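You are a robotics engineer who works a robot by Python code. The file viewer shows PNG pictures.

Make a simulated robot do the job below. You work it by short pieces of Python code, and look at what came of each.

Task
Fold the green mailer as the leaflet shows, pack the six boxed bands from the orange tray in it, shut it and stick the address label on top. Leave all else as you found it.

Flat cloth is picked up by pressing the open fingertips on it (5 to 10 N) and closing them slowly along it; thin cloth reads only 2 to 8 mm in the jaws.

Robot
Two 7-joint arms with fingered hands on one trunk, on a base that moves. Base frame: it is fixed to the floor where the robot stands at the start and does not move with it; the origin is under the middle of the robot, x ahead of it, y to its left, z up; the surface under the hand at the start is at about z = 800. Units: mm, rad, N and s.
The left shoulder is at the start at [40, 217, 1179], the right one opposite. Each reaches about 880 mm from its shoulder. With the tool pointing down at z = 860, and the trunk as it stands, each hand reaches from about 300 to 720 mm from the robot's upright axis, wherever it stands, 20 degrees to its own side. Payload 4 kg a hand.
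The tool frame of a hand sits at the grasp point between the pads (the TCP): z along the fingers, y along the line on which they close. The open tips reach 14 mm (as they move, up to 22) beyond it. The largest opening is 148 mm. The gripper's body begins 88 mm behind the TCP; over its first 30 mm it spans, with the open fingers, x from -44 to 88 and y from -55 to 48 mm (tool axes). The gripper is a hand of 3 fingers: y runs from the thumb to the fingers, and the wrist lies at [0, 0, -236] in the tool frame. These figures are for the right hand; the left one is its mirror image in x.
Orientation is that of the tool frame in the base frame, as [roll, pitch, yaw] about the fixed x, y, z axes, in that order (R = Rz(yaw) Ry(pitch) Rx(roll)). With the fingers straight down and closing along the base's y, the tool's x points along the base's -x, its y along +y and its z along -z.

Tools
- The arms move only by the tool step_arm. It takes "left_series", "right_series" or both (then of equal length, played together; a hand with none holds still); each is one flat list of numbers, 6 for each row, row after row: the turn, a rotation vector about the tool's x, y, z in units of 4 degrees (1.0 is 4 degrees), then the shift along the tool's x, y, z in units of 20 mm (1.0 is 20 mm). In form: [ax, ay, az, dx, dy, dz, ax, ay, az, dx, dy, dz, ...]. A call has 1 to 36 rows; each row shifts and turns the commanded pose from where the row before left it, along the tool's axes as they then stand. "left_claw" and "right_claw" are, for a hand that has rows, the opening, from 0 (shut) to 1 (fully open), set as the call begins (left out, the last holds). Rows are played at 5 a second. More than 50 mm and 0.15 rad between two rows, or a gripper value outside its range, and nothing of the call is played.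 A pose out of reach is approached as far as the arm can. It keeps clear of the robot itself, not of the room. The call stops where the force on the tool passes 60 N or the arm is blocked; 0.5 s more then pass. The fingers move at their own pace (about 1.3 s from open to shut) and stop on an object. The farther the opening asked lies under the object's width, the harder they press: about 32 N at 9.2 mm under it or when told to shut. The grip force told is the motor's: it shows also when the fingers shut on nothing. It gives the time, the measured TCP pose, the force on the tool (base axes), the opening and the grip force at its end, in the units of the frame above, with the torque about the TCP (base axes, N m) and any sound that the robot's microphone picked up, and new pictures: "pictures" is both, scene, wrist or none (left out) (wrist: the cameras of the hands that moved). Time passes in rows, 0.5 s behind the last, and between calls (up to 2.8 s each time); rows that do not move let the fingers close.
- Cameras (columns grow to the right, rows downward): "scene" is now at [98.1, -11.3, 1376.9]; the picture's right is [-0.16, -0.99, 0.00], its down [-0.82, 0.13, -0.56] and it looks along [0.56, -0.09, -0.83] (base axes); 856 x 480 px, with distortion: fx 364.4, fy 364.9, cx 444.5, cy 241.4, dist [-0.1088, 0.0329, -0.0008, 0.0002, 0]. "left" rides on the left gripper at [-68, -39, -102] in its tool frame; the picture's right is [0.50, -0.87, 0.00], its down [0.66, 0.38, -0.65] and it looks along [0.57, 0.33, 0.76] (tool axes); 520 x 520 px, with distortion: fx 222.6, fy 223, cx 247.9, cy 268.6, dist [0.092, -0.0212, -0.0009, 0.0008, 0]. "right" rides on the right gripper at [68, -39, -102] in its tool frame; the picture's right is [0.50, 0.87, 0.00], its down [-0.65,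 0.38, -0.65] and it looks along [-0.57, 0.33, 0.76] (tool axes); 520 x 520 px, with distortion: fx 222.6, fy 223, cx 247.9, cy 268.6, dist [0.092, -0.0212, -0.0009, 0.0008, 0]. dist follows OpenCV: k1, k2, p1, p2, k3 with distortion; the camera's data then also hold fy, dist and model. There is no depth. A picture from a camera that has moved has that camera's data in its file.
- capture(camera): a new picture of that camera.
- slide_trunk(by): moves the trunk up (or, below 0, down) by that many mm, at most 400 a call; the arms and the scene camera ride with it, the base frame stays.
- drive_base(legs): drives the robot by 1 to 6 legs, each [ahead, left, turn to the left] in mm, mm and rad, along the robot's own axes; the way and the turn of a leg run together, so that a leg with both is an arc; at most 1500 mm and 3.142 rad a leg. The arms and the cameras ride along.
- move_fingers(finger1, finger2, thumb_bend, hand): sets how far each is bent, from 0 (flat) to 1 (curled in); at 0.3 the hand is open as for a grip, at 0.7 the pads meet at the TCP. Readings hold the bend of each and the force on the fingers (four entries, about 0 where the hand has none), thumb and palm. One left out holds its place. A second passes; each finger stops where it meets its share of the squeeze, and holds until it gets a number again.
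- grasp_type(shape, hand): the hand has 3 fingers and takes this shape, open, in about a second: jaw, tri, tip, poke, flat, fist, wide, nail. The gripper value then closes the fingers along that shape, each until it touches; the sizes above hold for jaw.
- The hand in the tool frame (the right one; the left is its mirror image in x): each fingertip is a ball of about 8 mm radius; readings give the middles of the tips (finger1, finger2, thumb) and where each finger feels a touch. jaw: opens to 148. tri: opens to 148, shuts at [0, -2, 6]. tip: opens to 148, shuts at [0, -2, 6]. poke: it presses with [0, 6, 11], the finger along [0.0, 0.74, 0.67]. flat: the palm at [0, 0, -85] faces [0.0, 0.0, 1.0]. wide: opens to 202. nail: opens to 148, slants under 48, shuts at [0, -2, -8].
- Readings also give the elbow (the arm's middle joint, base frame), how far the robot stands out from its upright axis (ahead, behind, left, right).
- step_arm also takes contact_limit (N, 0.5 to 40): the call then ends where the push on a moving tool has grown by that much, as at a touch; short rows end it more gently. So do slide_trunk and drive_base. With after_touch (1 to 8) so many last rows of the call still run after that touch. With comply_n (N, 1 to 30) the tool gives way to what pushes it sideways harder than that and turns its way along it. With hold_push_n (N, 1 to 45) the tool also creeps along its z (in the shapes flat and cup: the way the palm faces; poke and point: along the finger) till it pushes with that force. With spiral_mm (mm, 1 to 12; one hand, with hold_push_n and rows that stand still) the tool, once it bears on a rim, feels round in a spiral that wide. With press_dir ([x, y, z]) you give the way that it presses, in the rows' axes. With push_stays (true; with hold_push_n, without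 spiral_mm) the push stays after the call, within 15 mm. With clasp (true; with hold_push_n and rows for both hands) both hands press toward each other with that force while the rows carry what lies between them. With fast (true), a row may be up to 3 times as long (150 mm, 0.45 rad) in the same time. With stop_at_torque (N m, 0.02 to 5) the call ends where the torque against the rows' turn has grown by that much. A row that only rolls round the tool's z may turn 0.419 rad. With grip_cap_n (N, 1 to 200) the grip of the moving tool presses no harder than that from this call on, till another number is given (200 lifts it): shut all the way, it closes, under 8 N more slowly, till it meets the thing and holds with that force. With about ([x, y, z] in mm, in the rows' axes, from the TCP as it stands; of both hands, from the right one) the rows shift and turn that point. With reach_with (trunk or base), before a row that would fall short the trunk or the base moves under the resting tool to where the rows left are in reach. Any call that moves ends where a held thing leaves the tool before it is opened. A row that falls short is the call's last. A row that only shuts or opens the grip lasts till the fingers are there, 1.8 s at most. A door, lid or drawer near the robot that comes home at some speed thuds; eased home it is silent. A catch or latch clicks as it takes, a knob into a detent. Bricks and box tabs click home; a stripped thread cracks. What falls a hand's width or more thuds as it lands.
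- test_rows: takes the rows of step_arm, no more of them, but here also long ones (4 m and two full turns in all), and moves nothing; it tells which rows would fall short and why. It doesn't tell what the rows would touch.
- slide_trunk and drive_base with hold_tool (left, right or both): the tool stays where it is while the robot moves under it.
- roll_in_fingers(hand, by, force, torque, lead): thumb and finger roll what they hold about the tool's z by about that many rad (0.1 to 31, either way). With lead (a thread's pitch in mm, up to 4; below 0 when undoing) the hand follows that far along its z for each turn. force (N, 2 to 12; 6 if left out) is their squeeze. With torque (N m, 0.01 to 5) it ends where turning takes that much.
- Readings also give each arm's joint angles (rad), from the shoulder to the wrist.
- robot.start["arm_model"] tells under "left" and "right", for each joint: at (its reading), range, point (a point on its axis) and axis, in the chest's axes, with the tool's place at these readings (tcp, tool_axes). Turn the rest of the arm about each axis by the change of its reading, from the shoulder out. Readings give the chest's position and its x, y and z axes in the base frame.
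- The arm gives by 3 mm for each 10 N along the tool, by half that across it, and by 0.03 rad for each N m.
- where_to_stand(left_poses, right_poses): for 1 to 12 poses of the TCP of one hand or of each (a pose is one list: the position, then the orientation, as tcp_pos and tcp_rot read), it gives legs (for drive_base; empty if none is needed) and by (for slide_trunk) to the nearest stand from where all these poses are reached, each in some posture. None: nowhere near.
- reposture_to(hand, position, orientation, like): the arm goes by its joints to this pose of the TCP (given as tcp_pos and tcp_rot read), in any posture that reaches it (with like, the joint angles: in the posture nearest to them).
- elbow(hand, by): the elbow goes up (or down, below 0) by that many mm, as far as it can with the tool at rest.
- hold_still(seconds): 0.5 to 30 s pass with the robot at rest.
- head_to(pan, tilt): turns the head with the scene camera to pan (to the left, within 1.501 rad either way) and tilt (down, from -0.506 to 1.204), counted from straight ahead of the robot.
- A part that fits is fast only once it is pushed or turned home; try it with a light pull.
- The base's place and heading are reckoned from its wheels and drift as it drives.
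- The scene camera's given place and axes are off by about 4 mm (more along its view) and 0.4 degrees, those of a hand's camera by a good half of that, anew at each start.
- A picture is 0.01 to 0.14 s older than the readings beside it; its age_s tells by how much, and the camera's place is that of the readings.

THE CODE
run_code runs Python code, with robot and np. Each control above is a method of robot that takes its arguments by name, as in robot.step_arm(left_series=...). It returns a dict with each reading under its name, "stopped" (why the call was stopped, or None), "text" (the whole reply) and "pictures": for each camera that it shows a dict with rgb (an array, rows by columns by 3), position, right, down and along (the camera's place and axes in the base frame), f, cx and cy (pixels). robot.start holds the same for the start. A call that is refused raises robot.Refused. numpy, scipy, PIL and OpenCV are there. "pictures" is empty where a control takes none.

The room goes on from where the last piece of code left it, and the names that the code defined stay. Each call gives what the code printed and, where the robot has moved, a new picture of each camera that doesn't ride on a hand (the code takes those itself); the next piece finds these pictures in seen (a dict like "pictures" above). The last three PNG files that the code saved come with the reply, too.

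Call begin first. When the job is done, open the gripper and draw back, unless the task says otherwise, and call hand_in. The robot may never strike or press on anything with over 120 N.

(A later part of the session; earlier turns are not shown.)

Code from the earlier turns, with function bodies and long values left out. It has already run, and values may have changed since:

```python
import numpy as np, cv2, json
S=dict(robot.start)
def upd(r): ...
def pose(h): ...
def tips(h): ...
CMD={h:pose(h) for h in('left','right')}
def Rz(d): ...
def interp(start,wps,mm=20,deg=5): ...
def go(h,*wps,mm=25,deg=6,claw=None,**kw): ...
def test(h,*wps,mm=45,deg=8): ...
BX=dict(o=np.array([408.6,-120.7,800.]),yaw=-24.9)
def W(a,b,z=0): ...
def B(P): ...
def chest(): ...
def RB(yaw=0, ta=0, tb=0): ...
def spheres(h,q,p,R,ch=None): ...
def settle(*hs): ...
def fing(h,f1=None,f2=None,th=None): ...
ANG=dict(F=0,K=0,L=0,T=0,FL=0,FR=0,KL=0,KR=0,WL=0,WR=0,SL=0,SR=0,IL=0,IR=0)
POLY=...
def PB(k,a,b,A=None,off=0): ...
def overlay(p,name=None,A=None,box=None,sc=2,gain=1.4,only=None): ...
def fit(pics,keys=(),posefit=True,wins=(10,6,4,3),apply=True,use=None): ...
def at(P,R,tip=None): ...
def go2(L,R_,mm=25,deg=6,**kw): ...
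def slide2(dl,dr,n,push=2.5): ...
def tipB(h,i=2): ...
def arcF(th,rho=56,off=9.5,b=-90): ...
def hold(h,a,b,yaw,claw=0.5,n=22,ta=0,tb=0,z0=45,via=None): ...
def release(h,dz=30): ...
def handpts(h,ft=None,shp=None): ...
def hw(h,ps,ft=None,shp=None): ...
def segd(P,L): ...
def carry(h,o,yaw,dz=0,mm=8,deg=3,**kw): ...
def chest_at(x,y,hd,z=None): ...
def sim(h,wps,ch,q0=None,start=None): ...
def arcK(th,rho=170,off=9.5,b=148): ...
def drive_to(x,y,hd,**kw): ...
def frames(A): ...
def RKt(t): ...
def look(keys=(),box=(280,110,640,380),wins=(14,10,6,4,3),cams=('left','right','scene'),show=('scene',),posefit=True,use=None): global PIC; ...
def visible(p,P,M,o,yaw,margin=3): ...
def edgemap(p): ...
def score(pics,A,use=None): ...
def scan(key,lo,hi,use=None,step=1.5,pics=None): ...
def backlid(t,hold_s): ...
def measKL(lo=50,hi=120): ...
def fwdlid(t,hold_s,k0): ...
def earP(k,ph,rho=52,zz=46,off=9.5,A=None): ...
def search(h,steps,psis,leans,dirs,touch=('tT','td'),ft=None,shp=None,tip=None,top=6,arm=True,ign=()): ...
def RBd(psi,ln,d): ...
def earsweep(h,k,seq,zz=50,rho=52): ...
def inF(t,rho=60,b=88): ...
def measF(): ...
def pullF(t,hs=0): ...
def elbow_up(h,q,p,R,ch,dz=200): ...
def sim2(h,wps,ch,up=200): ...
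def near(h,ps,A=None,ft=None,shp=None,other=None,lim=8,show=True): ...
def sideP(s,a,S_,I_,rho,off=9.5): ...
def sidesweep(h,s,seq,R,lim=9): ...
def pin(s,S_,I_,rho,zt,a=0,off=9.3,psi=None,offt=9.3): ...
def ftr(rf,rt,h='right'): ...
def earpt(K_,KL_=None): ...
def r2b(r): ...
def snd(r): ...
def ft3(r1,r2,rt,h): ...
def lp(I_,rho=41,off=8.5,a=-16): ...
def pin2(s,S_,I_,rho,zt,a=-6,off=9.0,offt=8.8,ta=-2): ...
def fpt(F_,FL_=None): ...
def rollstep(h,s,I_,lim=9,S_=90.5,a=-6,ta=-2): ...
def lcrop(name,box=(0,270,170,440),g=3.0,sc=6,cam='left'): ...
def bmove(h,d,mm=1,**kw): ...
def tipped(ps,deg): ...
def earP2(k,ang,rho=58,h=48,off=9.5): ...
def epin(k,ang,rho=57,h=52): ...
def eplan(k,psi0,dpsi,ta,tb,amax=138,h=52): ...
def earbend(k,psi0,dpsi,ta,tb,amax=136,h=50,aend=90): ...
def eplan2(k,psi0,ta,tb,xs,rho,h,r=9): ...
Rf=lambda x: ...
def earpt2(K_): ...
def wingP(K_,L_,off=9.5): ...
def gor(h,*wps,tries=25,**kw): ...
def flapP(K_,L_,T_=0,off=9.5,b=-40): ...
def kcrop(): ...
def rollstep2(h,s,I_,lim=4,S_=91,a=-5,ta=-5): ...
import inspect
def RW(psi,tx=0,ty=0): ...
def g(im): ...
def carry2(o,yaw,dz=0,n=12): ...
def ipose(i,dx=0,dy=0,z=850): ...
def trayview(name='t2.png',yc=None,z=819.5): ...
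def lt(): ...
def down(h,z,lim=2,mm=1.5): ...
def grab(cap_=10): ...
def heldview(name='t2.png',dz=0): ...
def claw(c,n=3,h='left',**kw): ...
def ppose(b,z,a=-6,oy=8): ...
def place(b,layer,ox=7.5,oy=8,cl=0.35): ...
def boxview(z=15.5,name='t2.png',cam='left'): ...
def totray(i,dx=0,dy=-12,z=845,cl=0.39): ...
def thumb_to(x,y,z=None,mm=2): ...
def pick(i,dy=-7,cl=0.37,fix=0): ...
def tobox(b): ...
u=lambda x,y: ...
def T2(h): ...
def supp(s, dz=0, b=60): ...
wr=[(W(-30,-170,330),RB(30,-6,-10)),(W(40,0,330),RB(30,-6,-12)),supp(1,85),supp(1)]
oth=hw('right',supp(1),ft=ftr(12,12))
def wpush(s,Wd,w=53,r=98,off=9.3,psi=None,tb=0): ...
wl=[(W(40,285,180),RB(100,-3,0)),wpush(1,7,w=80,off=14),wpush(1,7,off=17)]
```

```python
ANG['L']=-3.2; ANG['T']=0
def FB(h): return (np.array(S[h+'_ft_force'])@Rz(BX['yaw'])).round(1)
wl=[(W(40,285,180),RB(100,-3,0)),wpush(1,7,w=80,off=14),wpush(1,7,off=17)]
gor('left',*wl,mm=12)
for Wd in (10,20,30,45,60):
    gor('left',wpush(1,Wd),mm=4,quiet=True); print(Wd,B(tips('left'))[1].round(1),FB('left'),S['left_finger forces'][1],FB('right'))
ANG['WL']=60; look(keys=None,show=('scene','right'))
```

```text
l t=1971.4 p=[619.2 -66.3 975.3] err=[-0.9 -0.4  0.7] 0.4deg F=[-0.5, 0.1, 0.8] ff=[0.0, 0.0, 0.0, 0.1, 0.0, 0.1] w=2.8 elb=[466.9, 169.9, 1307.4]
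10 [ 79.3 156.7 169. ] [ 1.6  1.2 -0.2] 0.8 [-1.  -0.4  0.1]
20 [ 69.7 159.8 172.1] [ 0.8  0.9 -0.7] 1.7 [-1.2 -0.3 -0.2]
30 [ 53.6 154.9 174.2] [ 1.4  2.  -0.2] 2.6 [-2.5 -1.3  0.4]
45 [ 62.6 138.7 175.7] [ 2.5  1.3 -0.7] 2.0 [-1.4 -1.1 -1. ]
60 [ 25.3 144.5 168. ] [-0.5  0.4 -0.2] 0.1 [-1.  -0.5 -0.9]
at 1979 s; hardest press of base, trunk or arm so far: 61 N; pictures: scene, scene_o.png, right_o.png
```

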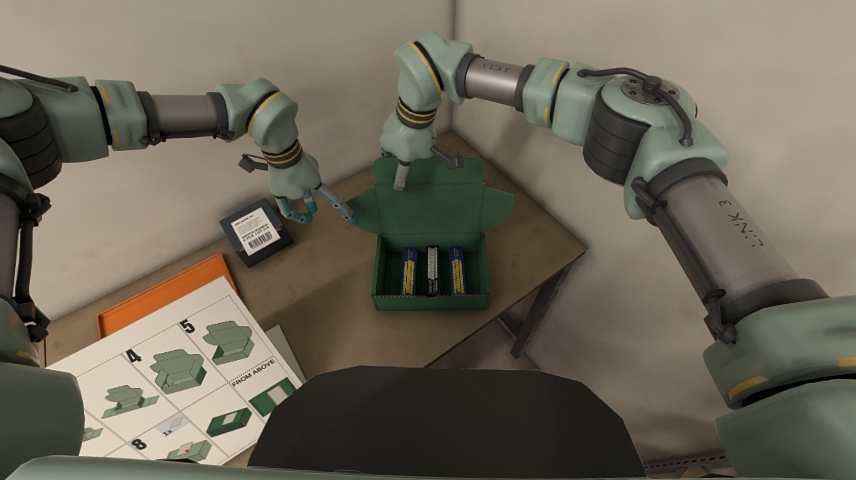

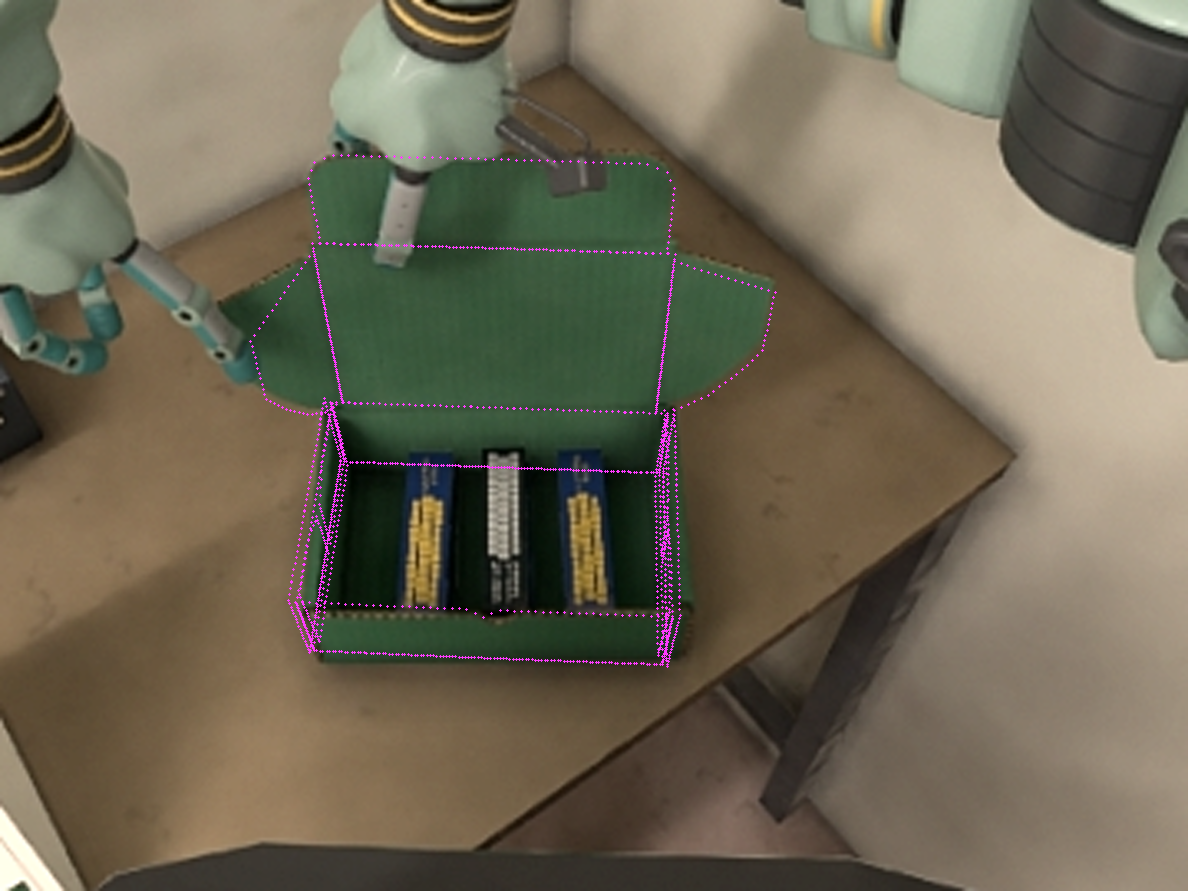

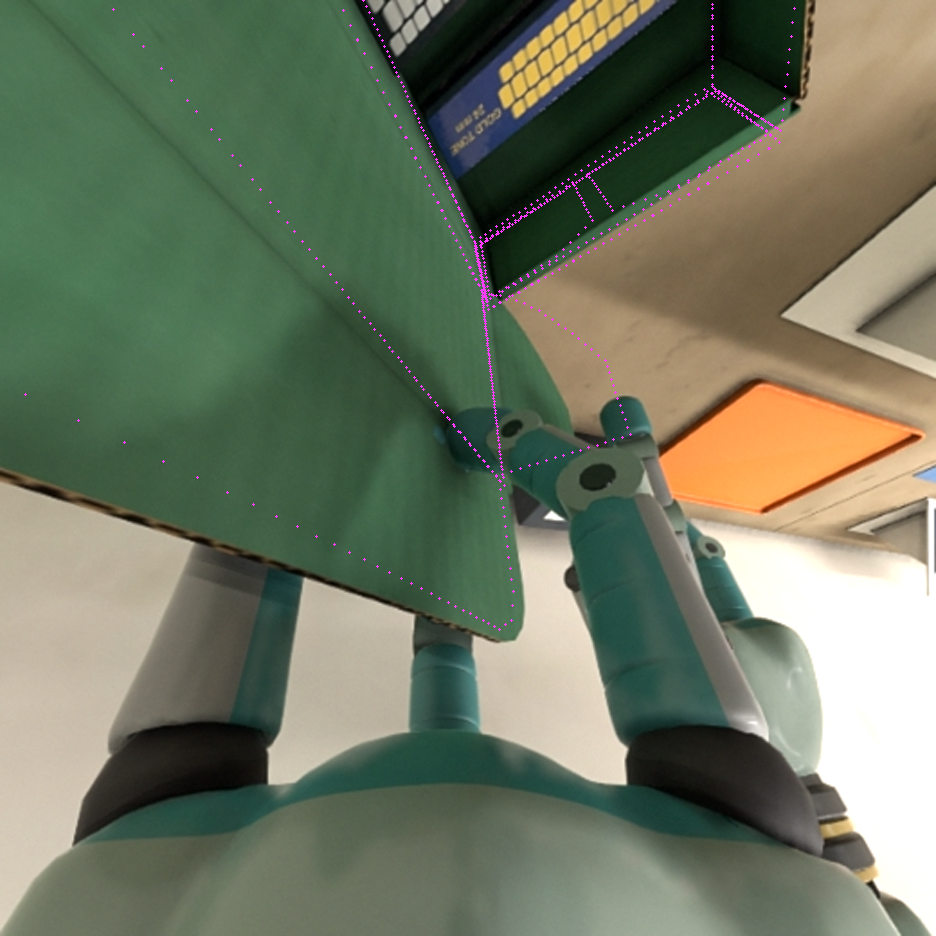

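```python
print(S['left_fingertips'])
gor('left',(W(20,265,185),RB(110,-3,10)),mm=10,quiet=True)
claw(0,7,'left',grip_cap_n=25); print(S['left_fingertips'])
claw(0.35,4,'right')
ANG.update(WL=25,L=-2); BX['yaw']+=3; BX['o']=W(-2,-6,0)
look(keys=None,show=())
fit(list(PIC.values()),keys=[],wins=(10,6,4,3),use=['F','SL','SR','base','K'])
fit(list(PIC.values()),keys=['L','T','WL','WR'],wins=(8,6,4,3),posefit=False,use=['L','T','WL','WR'])
for c in ('left','scene'): overlay(PIC[c],c+'_o.png',**(dict(box=(280,110,640,380),sc=3.3) if c=='scene' else dict(sc=1.8)))
```

```text
[[-8.8, 5.2, 5.6], [74.2, 44.9, 4.3], [0.3, -10.0, 6.5]]
[[-5.3, 4.0, 6.1], [6.3, 3.4, 5.4], [-0.5, -5.2, 6.1]]
fit [ 372.5 -176.5  -35.7] {} n 616 med 0.49
fit [ 372.5 -176.5  -35.7] {'L': -2.8, 'T': -1.4, 'WL': 18.8, 'WR': -1.1} n 388 med 0.52
at 1989 s; hardest press of base, trunk or arm so far: 61 N; pictures: scene, left_o.png, scene_o.png
```

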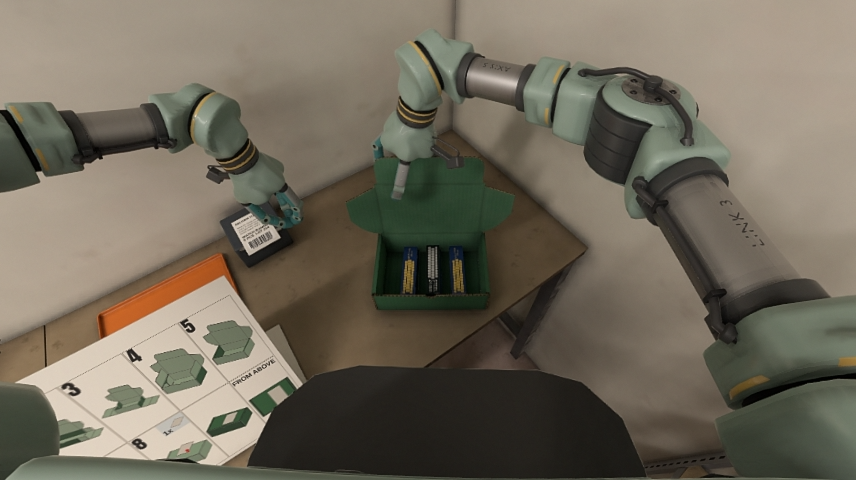

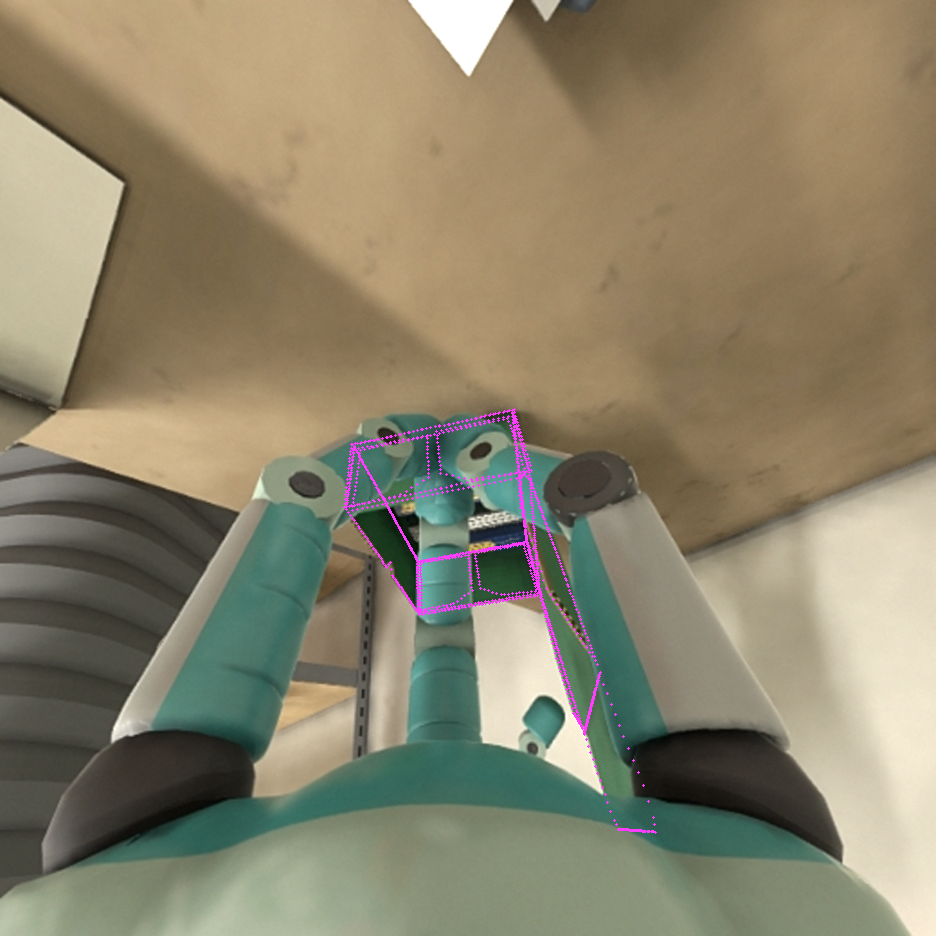

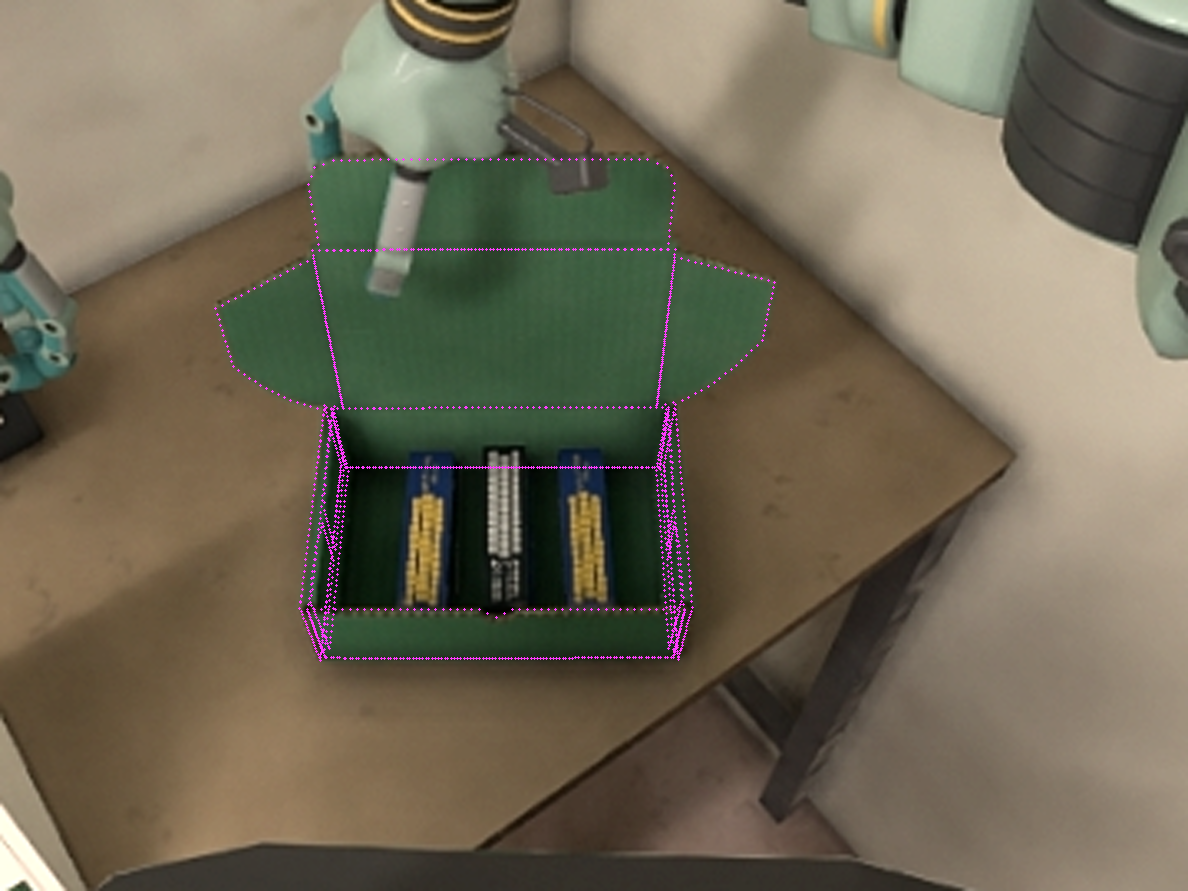

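```python
def pdist(h,ps,k,A=None,ft=None):
    s,l=hw(h,ps,ft); Mi=np.linalg.inv(frames({**ANG,**(A or {})})[k]); Q=B(s[:,:3])@Mi[:3,:3].T+Mi[:3,3]
    d=np.hypot(segd(Q[:,:2],POLY[k]),Q[:,2]-1)-1-s[:,3]; return d.min(),l[d.argmin()]
FTC={'left':[[-5.3,3.5,6],[5.8,3.4,6],[0,-6,6]],'right':[[5.3,3.5,6],[-5.8,3.4,6],[0,-6,6]]}
def wpush(s,Wd,w=46,r=97,gap=0,A=None,psi=None,tb=24,ta=None):
    h='left' if s>0 else 'right'; k='WL' if s>0 else 'WR'; A={**(A or {}),k:Wd}
    psi=np.interp(Wd,[15,90],[105,150]) if psi is None else psi
    ta=np.interp(Wd,[15,70],[4,-3]) if ta is None else ta
    R=RB(psi if s>0 else 180-psi,ta,tb*s); off=25
    for i in range(5):
        ps=at(W(*PB(k,144.5+r,s*(104.5+w),A,-off)),R,[0,0,6]); d,l=pdist(h,ps,k,A,FTC[h]); off-=d
    return at(W(*PB(k,144.5+r,s*(104.5+w),A,-off-gap)),R,[0,0,6])
oth=hw('right',supp(1,b=86),ft=ftr(12,12))
for Wd in(15,30,60,90,105,120): ps=wpush(1,Wd); print(Wd,B(ps[0]).round(),end=' '); near('left',ps,A={'WL':Wd},other=oth,lim=12)
wl=[(W(70,230,180),RB(105,2,20)),wpush(1,19,w=75,gap=12),wpush(1,19,gap=8)]
print(sim('left',wl+[wpush(1,x) for x in(30,60,90,120)],chest())[0], sim('right',[supp(1,b=86)],chest())[0])
a=spheres('left',sim('left',wl+[wpush(1,x) for x in(30,60,90,120)],chest())[1],*wpush(1,120)); b=spheres('right',sim('right',[supp(1,b=86)],chest())[1],*supp(1,b=86))
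print((np.linalg.norm(a[:,None,:3]-b[None,:,:3],axis=2)-a[:,3:]-b[:,3]).min())
```

```text
15 [ 83. 156. 174.] {'2m-WL': 0, '2d-WL': 2, '1d-WL': 2, '1m-WL': 2, '2T-WL': 4, '1T-WL': 5}
30 [ 70. 155. 175.] {'2m-WL': 0, '2d-WL': 2, '2T-WL': 4, '1d-WL': 4, '1m-WL': 4, '1T-WL': 5}
60 [ 47. 144. 176.] {'2m-WL': 0, '2d-WL': 1, '2T-WL': 3, '1T-WL': 6, '1d-WL': 7, '1m-WL': 9}
90 [ 32. 124. 177.] {'2m-WL': 0, '2d-WL': 1, '2T-WL': 2, '2p-OTHER': 6, '1T-WL': 7, '1d-WL': 9, '2m-OTHER': 10, 'tT-WL': 12}
105 [ 29. 113. 177.] {'2p-OTHER': -1, '2m-WL': 0, '2d-WL': 2, '2T-WL': 3, '2m-OTHER': 5, '1T-WL': 10}
120 [ 28. 101. 177.] {'2p-OTHER': -8, '2m-WL': 0, '2m-OTHER': 0, '2d-WL': 2, '2T-WL': 4, 'body-OTHER': 11}
{'ik': (46, 2)} {'ik': (50, 0)}
16.69983082114561
at 1989 s; hardest press of base, trunk or arm so far: 61 N; pictures: none, as the robot has not moved
```

```python
def supp(s,dz=0,b=82):
    R=RB(30 if s>0 else 150,-4,-20*s); P=W(*PB('T',287+10,b*s))+Rz(BX['yaw'])@[3,0,0]
    p,R=at(P,R,[0,0,6]); return (p-R[:,2]*dz,R)
oth=hw('right',supp(1),ft=ftr(12,12))
def wp(s,Wd,**kw): return wpush(s,Wd,**{**dict(psi=np.interp(Wd,[15,100],[105,175]),tb=np.interp(Wd,[15,100],[22,36]),w=47,r=92),**kw})
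for Wd in(15,30,60,90,105,120): ps=wp(1,Wd); print(Wd,B(ps[0]).round(),end=' '); near('left',ps,A={'WL':Wd},other=oth,lim=12)
wl=[(W(70,230,180),RB(105,2,20)),wp(1,19,w=75,gap=12),wp(1,19,gap=8)]
print(sim('left',wl+[wp(1,x) for x in(30,60,90,120)],chest())[0], sim('right',[supp(1)],chest())[0])
test('left',*wl,*[wp(1,x) for x in(30,60,90,120)])
```

```text
15 [ 84. 157. 169.] {'2m-WL': 0, '2d-WL': 3, '1m-WL': 3, '1d-WL': 4, '1T-WL': 6, '2T-WL': 6}
30 [ 69. 156. 170.] {'2m-WL': 0, '2d-WL': 2, '2T-WL': 3, '1d-WL': 3, '1m-WL': 3, '1T-WL': 4}
60 [ 44. 142. 171.] {'2d-WL': 0, '2T-WL': 0, '1T-WL': 1, '2m-WL': 1, '1d-WL': 2, '1m-WL': 4, 'tT-WL': 8}
90 [ 31. 121. 171.] {'2T-WL': 0, '2d-WL': 1, '1T-WL': 2, '1d-WL': 4, '2m-WL': 4, 'tT-WL': 8, '1m-WL': 9}
105 [ 29. 109. 171.] {'2T-WL': 0, '2d-WL': 1, '1T-WL': 3, '2m-WL': 3, '1d-WL': 5, 'tT-WL': 8, '2p-WL': 10, '2p-OTHER': 11, '1m-WL': 12}
120 [ 30.  97. 171.] {'2d-WL': 0, '2T-WL': 0, '2m-WL': 0, '2p-OTHER': 0, '2m-OTHER': 3, '1T-WL': 6, '2p-WL': 6, '1d-WL': 8, '2p-L': 9, '2p-T': 9, 'tT-WL': 9}
{'ik': (47, 12)} {'ik': (50, 0)}
TEST 17 every row is in reach
left fingertips at the last pose, as now bent (base frame): [[445.0, -119.0, 968.0], [454.0, -124.0, 971.0], [454.0, -115.0, 964.0]]
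at 1989 s; hardest press of base, trunk or arm so far: 61 N; pictures: scene
```

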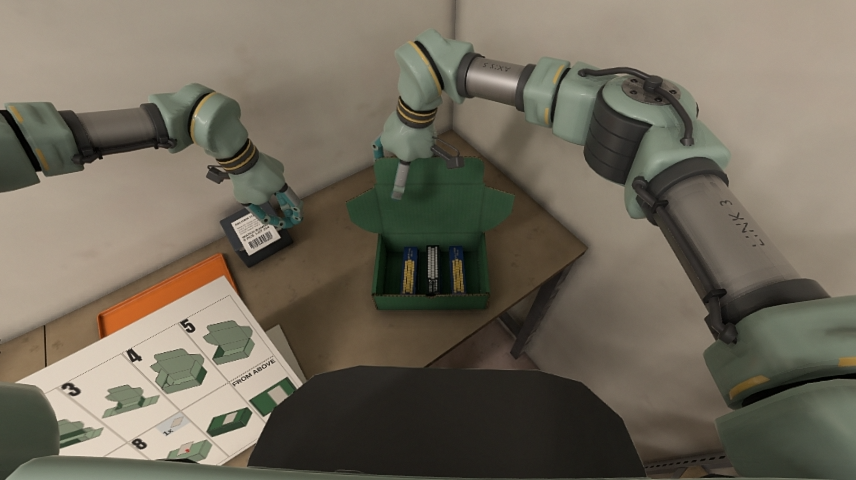

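```python
def wp(s,Wd,**kw): return wpush(s,Wd,**{**dict(psi=np.interp(Wd,[15,100],[105,175]),tb=np.interp(Wd,[15,100],[22,36]),ta=np.interp(Wd,[15,70,115],[4,-3,-10]),w=47,r=92),**kw})
gor('right',supp(1),mm=5,deg=2); e=supp(1)[0]-pose('right')[0]; gor('right',CMD['right'][0]+e,quiet=True)
claw(0,7,'right',grip_cap_n=18); print(B(tips('right')).round(1),S['right_finger forces'],FB('right'))
gor('left',*wl,mm=12)
for Wd in (25,35,45,60,75,90):
    gor('left',wp(1,Wd),mm=3,deg=3,quiet=True); print(Wd,(B(pose('left')[0])-B(CMD['left'][0])).round(1),FB('left'),FB('right'))
ANG['WL']=88; look(keys=None,show=('scene','right'))
```

```text
r t=1990.1 p=[ 489.7 -163.6 1030.8] err=[ 2.6 -3.2  0.9] 0.3deg F=[0.5, 0.5, -0.6] ff=[0.0, 0.0, 0.0, 0.1, 0.1, 0.1] w=53.3 elb=[152.1, -286.3, 1281.4]
[[ 72.3  82.4 224.5]
 [ 85.5  87.4 227.3]
 [ 85.4  77.1 224.1]] [15.4, 0.1, 0.0, 0.1, 0.0, 0.0] [-0.3 -1.3  0. ]
l t=1998.0 p=[536.  -97.7 969.7] err=[-0.7  0.1  0.7] 0.2deg F=[-0.6, 0.6, 0.7] ff=[0.0, 0.1, 0.1, 0.0, 0.0, 0.0] w=0.0 elb=[471.5, 206.7, 1280.3]
25 [0.6 0.7 2. ] [ 2.1 -0.1  0.6] [-1.2 -0.   0.5]
35 [0.5 0.7 0.9] [ 1.7  1.8 -0.3] [-2.1 -0.2  0.4]
45 [-0.8  1.3  1.4] [ 3.1  1.6 -0.8] [-4.  -0.1  0.2]
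60 [-0.5  0.2  1.8] [ 1.3  2.1 -1.1] [-2.4 -0.8 -0.4]
75 [-0.4  0.7  0. ] [ 0.4  3.2 -0.6] [-1.1 -3.  -0.5]
90 [-1.5  2.1  0.4] [ 0.2  3.1 -1.6] [-0.7 -4.   0.7]
at 2007 s; hardest press of base, trunk or arm so far: 61 N; pictures: scene, scene_o.png, right_o.png
```

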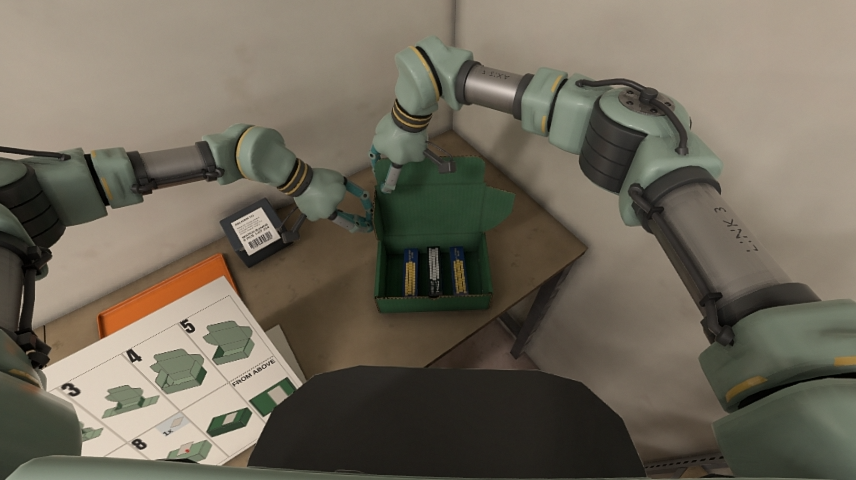

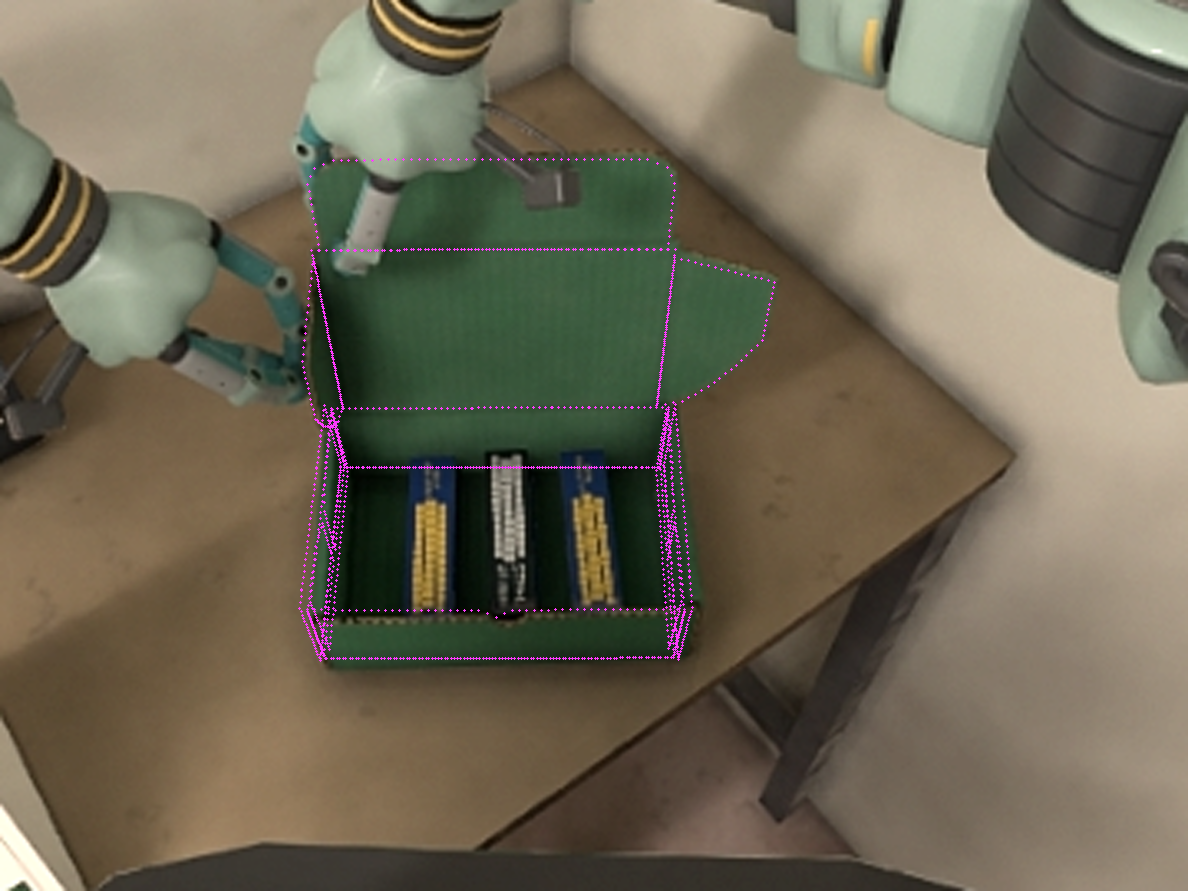

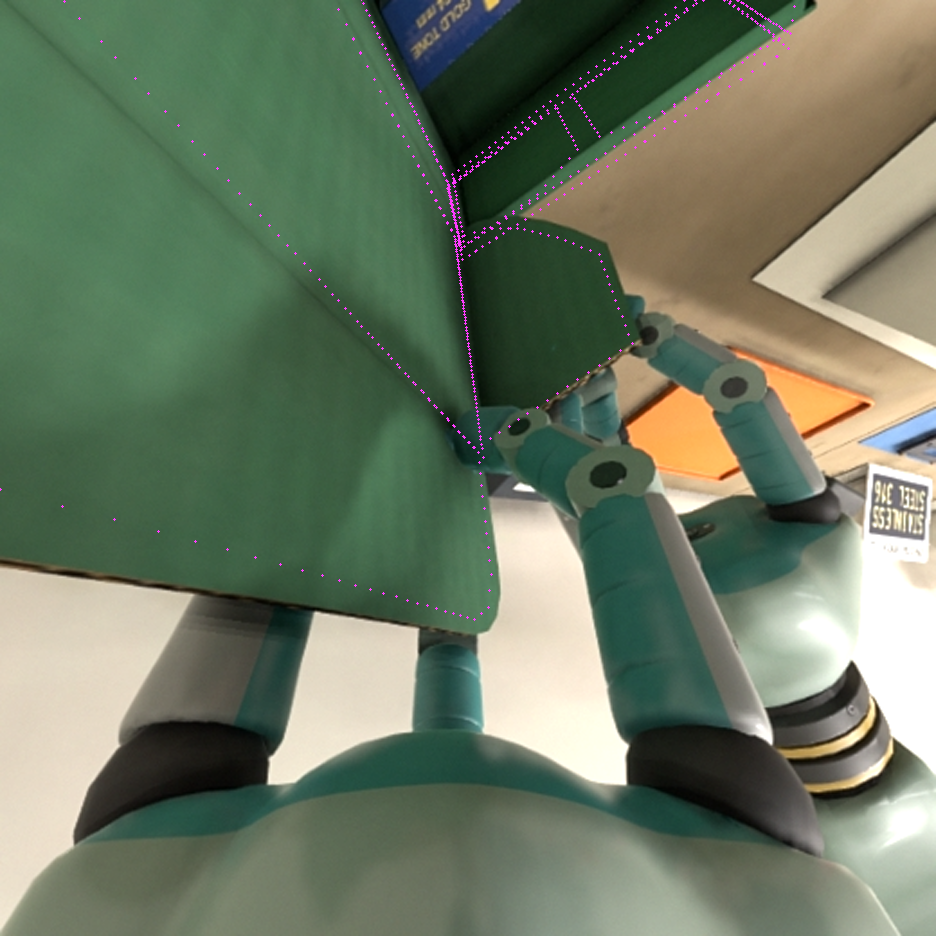

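```python
def refit(keys=('L','T','WL','WR'),show=('scene',),w0=8,cams=('left','right','scene')):
    look(keys=None,show=(),cams=cams)
    fit(list(PIC.values()),keys=[],wins=(w0,5,4,3),use=['F','SL','SR','base','K'])
    if keys: fit(list(PIC.values()),keys=list(keys),wins=(w0,5,4,3),posefit=False,use=['L','T','WL','WR'])
    for c in show: overlay(PIC[c],c+'_o.png',**(dict(box=(280,110,640,380),sc=3.3) if c=='scene' else dict(sc=1.8)))
BX['yaw']+=1.3; BX['o']=W(-2,-2,0); refit(('L','WL'),show=())
for Wd in (100,108,114):
    gor('left',wp(1,Wd),mm=2,deg=2,quiet=True); print(Wd,(B(pose('left')[0])-B(CMD['left'][0])).round(1),FB('left'),FB('right'))
upd(robot.hold_still(seconds=3)); print(S['left_mean force'])
ANG['WL']=111; refit(('L','WL'),show=('right',))
gor('left',wp(1,95),wp(1,80,gap=10),wp(1,80,gap=35),mm=4,quiet=True)
ANG['WL']=88; refit(('L','WL'),show=('scene','left'))
```

```text
fit [ 365.9 -178.9  -33.8] {} n 590 med 0.47
fit [ 365.9 -178.9  -33.8] {'L': -4.8, 'WL': 85.0} n 369 med 0.69
100 [-1.6  0.7  2.1] [ 0.4  2.9 -0.8] [ 0.3 -2.7  0.3]
108 [-0.6  0.4  1.2] [-1.   1.9 -0.7] [-0.4 -2.9 -0.1]
114 [-1.1 -0.2  0.4] [-0.3  3.3  0.4] [-1.4 -2.8  0.2]
[1.28, 2.39, -0.34]
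fit [ 367.7 -180.6  -33.7] {} n 550 med 0.51
fit [ 367.7 -180.6  -33.7] {'L': -4.0, 'WL': 121.5} n 340 med 0.8
fit [ 368.8 -179.9  -33.7] {} n 626 med 0.52
fit [ 368.8 -179.9  -33.7] {'L': -2.8, 'WL': 84.6} n 370 med 0.51
at 2018 s; hardest press of base, trunk or arm so far: 61 N; pictures: scene, right_o.png, scene_o.png, left_o.png
```

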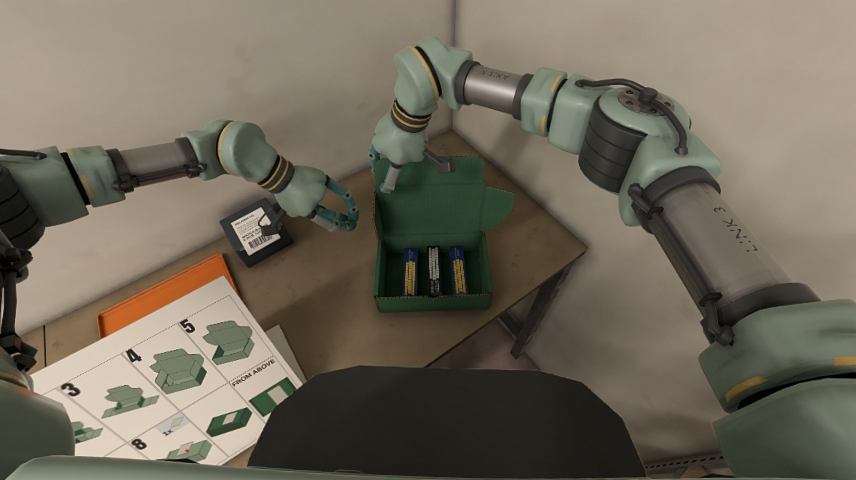

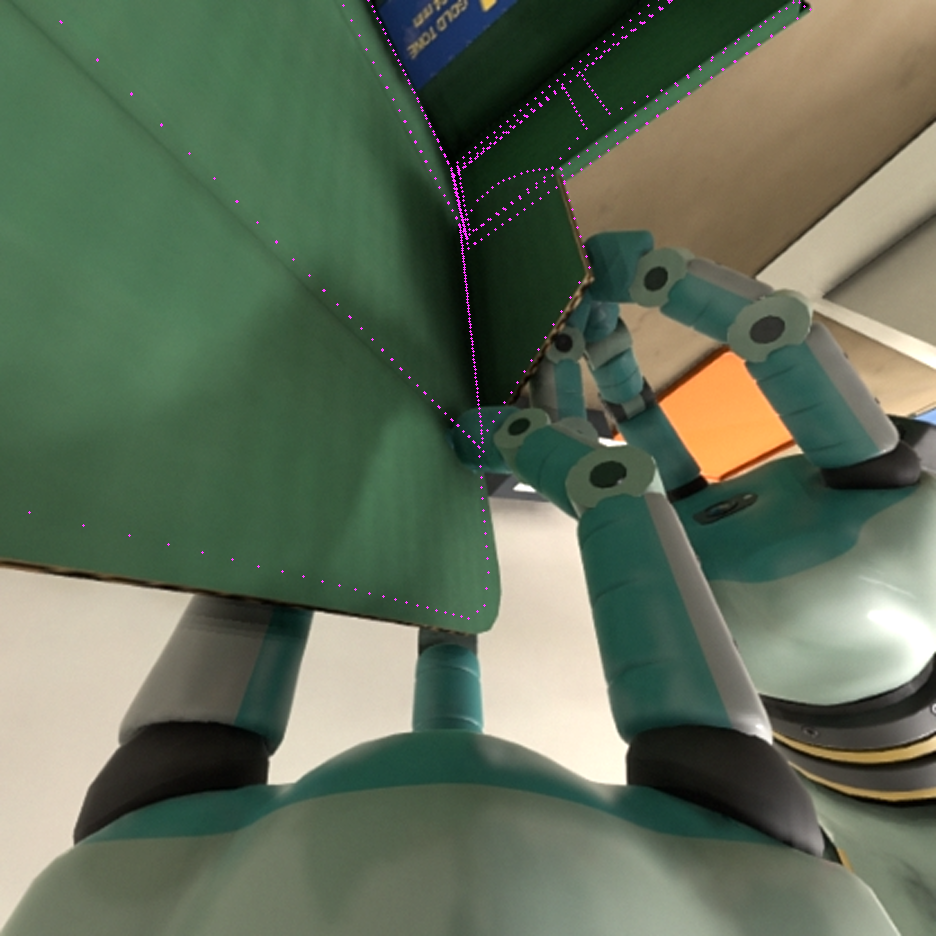

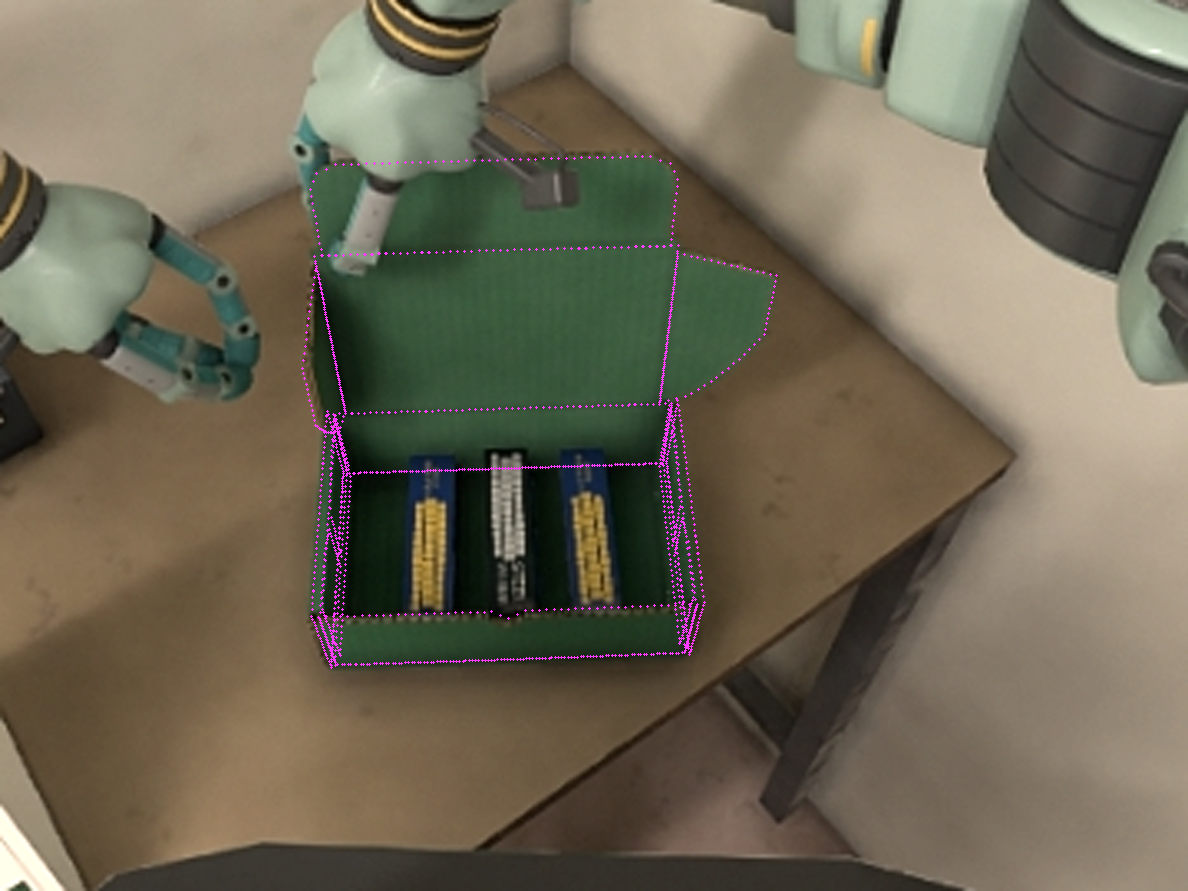

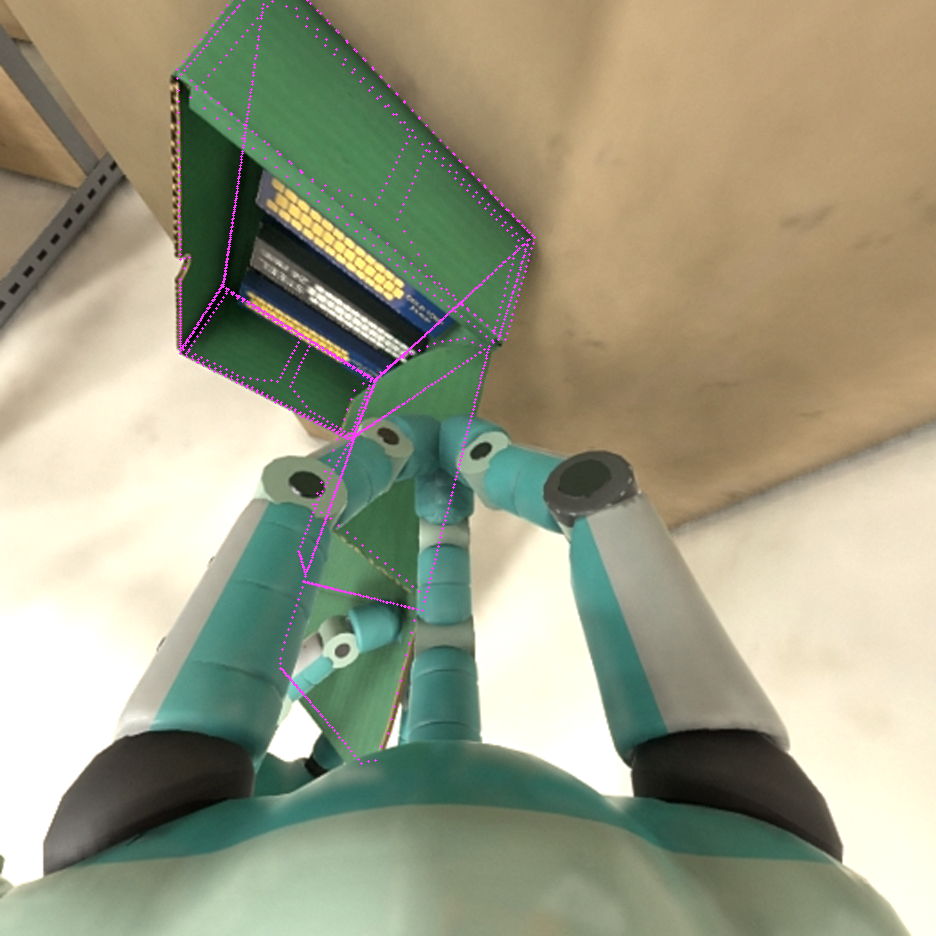

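```python
near('left',wp(1,121,ta=-15,w=44),A={'WL':121},lim=12)
gor('left',wp(1,85,gap=5),wp(1,100),wp(1,112),wp(1,121,ta=-15,w=44),mm=3,deg=2,quiet=True); print(FB('left'),FB('right'))
upd(robot.hold_still(seconds=4)); print(S['left_mean force'])
gor('left',wp(1,105),wp(1,90,gap=10),wp(1,85,gap=35),mm=4,quiet=True)
ANG['WL']=91; refit(('L','WL'),show=('scene','right'))
```

```text
{'2T-WL': 0, '2d-WL': 1, '2m-WL': 3, '1T-WL': 5, '2p-OTHER': 6, 'tT-WL': 8, '1d-WL': 8, '2m-OTHER': 9}
[ 0.1  2.1 -0.7] [ 1.1 -1.9  1.2]
[0.11, 2.2, -0.8]
fit [ 369.  -179.6  -33.8] {} n 615 med 0.46
fit [ 369.  -179.6  -33.8] {'L': -2.6, 'WL': 92.2} n 350 med 0.65
at 2032 s; hardest press of base, trunk or arm so far: 61 N; pictures: scene, scene_o.png, right_o.png
```

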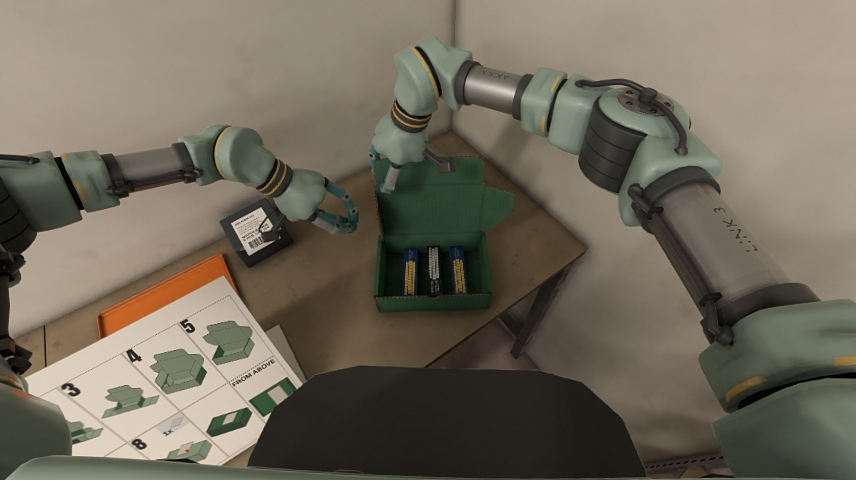

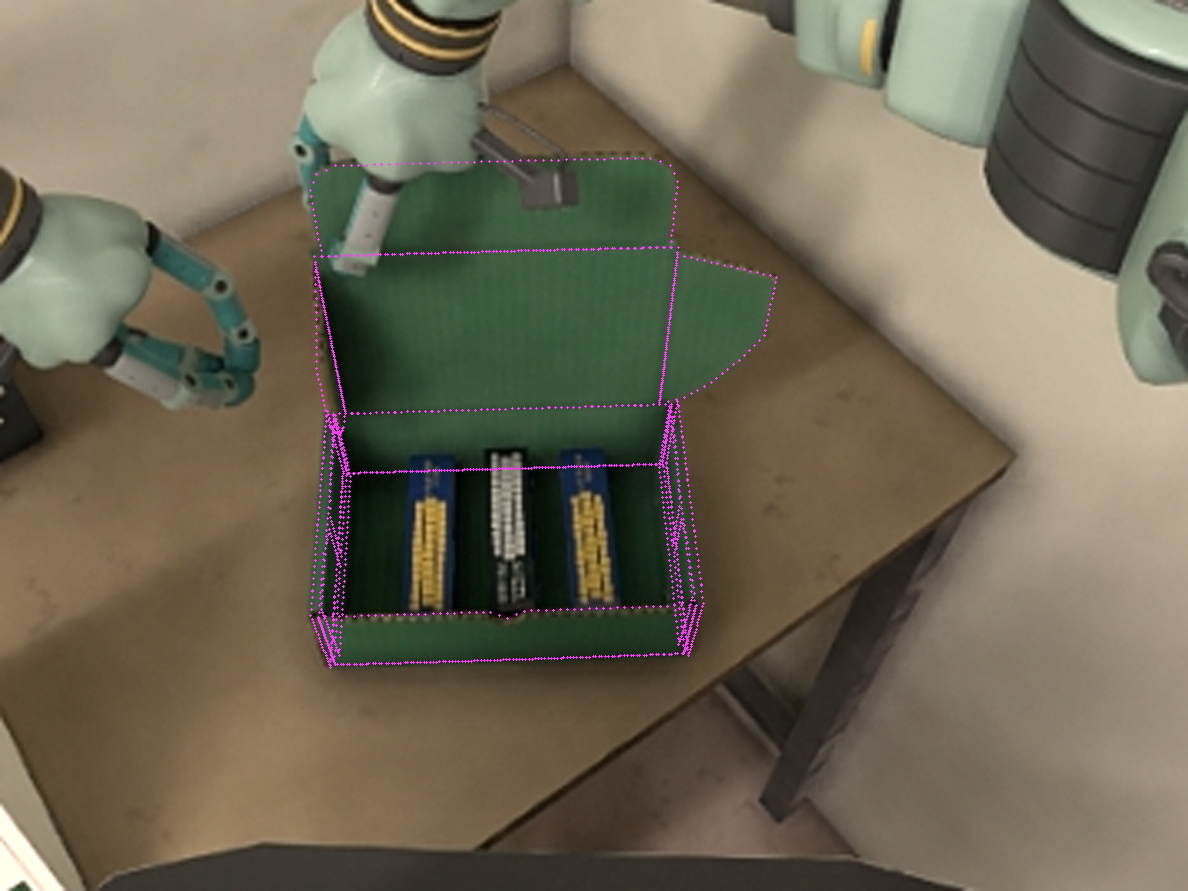

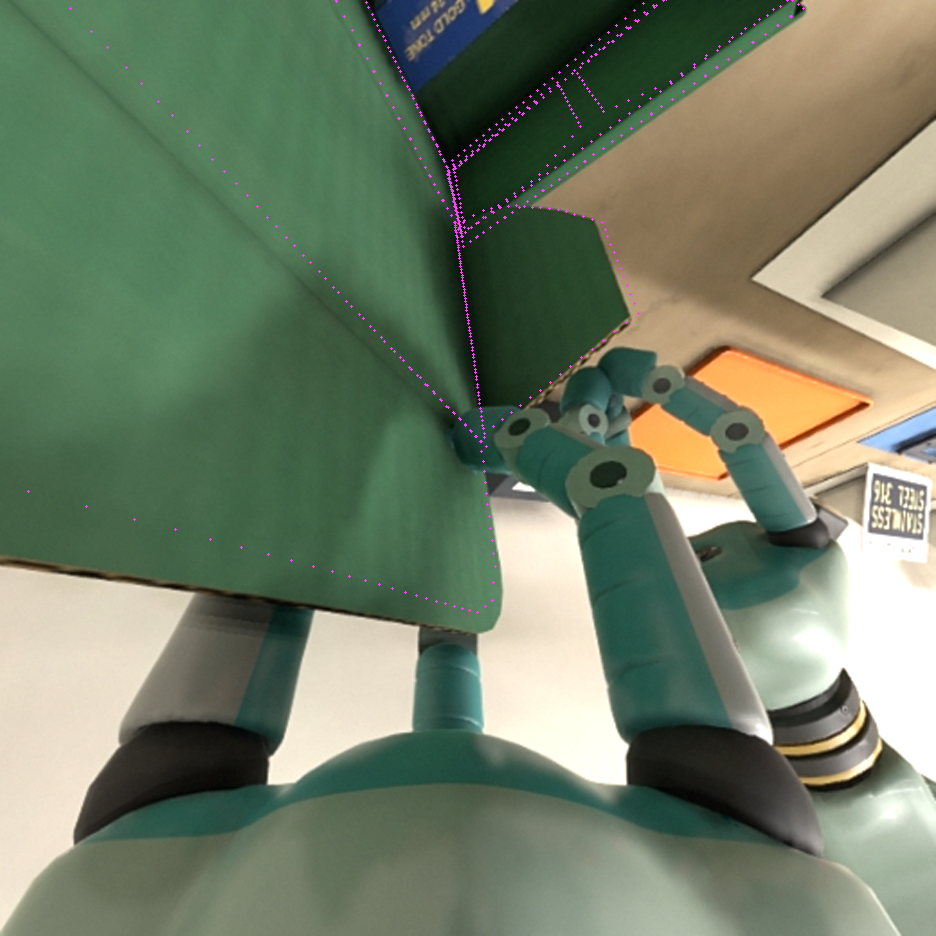

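```python
claw(0.42,4,'right'); ANG['T']=-1
gor('right',supp(1,90),mm=10,quiet=True)
wr0=[(W(20,-60,325),RB(40,-6,-15)),(W(0,-215,300),RB(65,-4,-15)),(W(60,-230,200),RB(75,0,-20))]
wr=[wp(-1,0,w=75,gap=12),wp(-1,0,gap=8)]
print(sim('right',wr0+wr+[wp(-1,x) for x in(30,60,90,120)],chest())[0])
for ps in interp(CMD['right'],wr0+wr,20,10): near('right',ps,show=False,ft=FTC['right']) and near('right',ps,ft=FTC['right'])
wl=[(W(0,170,260),RB(160,-6,25)),(W(10,80,330),RB(150,-6,20)),supp(-1,88),supp(-1)]
print(sim('left',wl,chest())[0]); test('left',*wl); test('right',*wr0,*wr,*[wp(-1,x) for x in(30,60,90,120)])
```

```text
{'rwall': (1, 14), 'ik': (46, 25)}
{'body-rwall': 1}
{'body-rwall': -11}
{'body-rwall': -11}
{'body-rwall': -11}
{'body-rwall': -11}
{'body-rwall': -10}
{'body-rwall': 0}
{'1m-WR': 6}
{'ik': (50, 15)}
TEST 12 left hand would fall short: row 10, 11, 12 (row 10: the arm would meet the other arm; short by 30.0 mm and 0.0 rad; the last pose is in reach with the trunk moved by -350.0 mm; with reach_with the robot looks for a place from which the rows are in reach)
left fingertips at the last pose, as now bent (base frame): [[387.0, -293.0, 1025.0], [392.0, -301.0, 1029.0], [397.0, -293.0, 1024.0]]
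TEST 25 every row is in reach
right fingertips at the last pose, as now bent (base frame): [[321.0, -242.0, 971.0], [376.0, -279.0, 985.0], [329.0, -305.0, 944.0]]
at 2036 s; hardest press of base, trunk or arm so far: 61 N; pictures: scene
```

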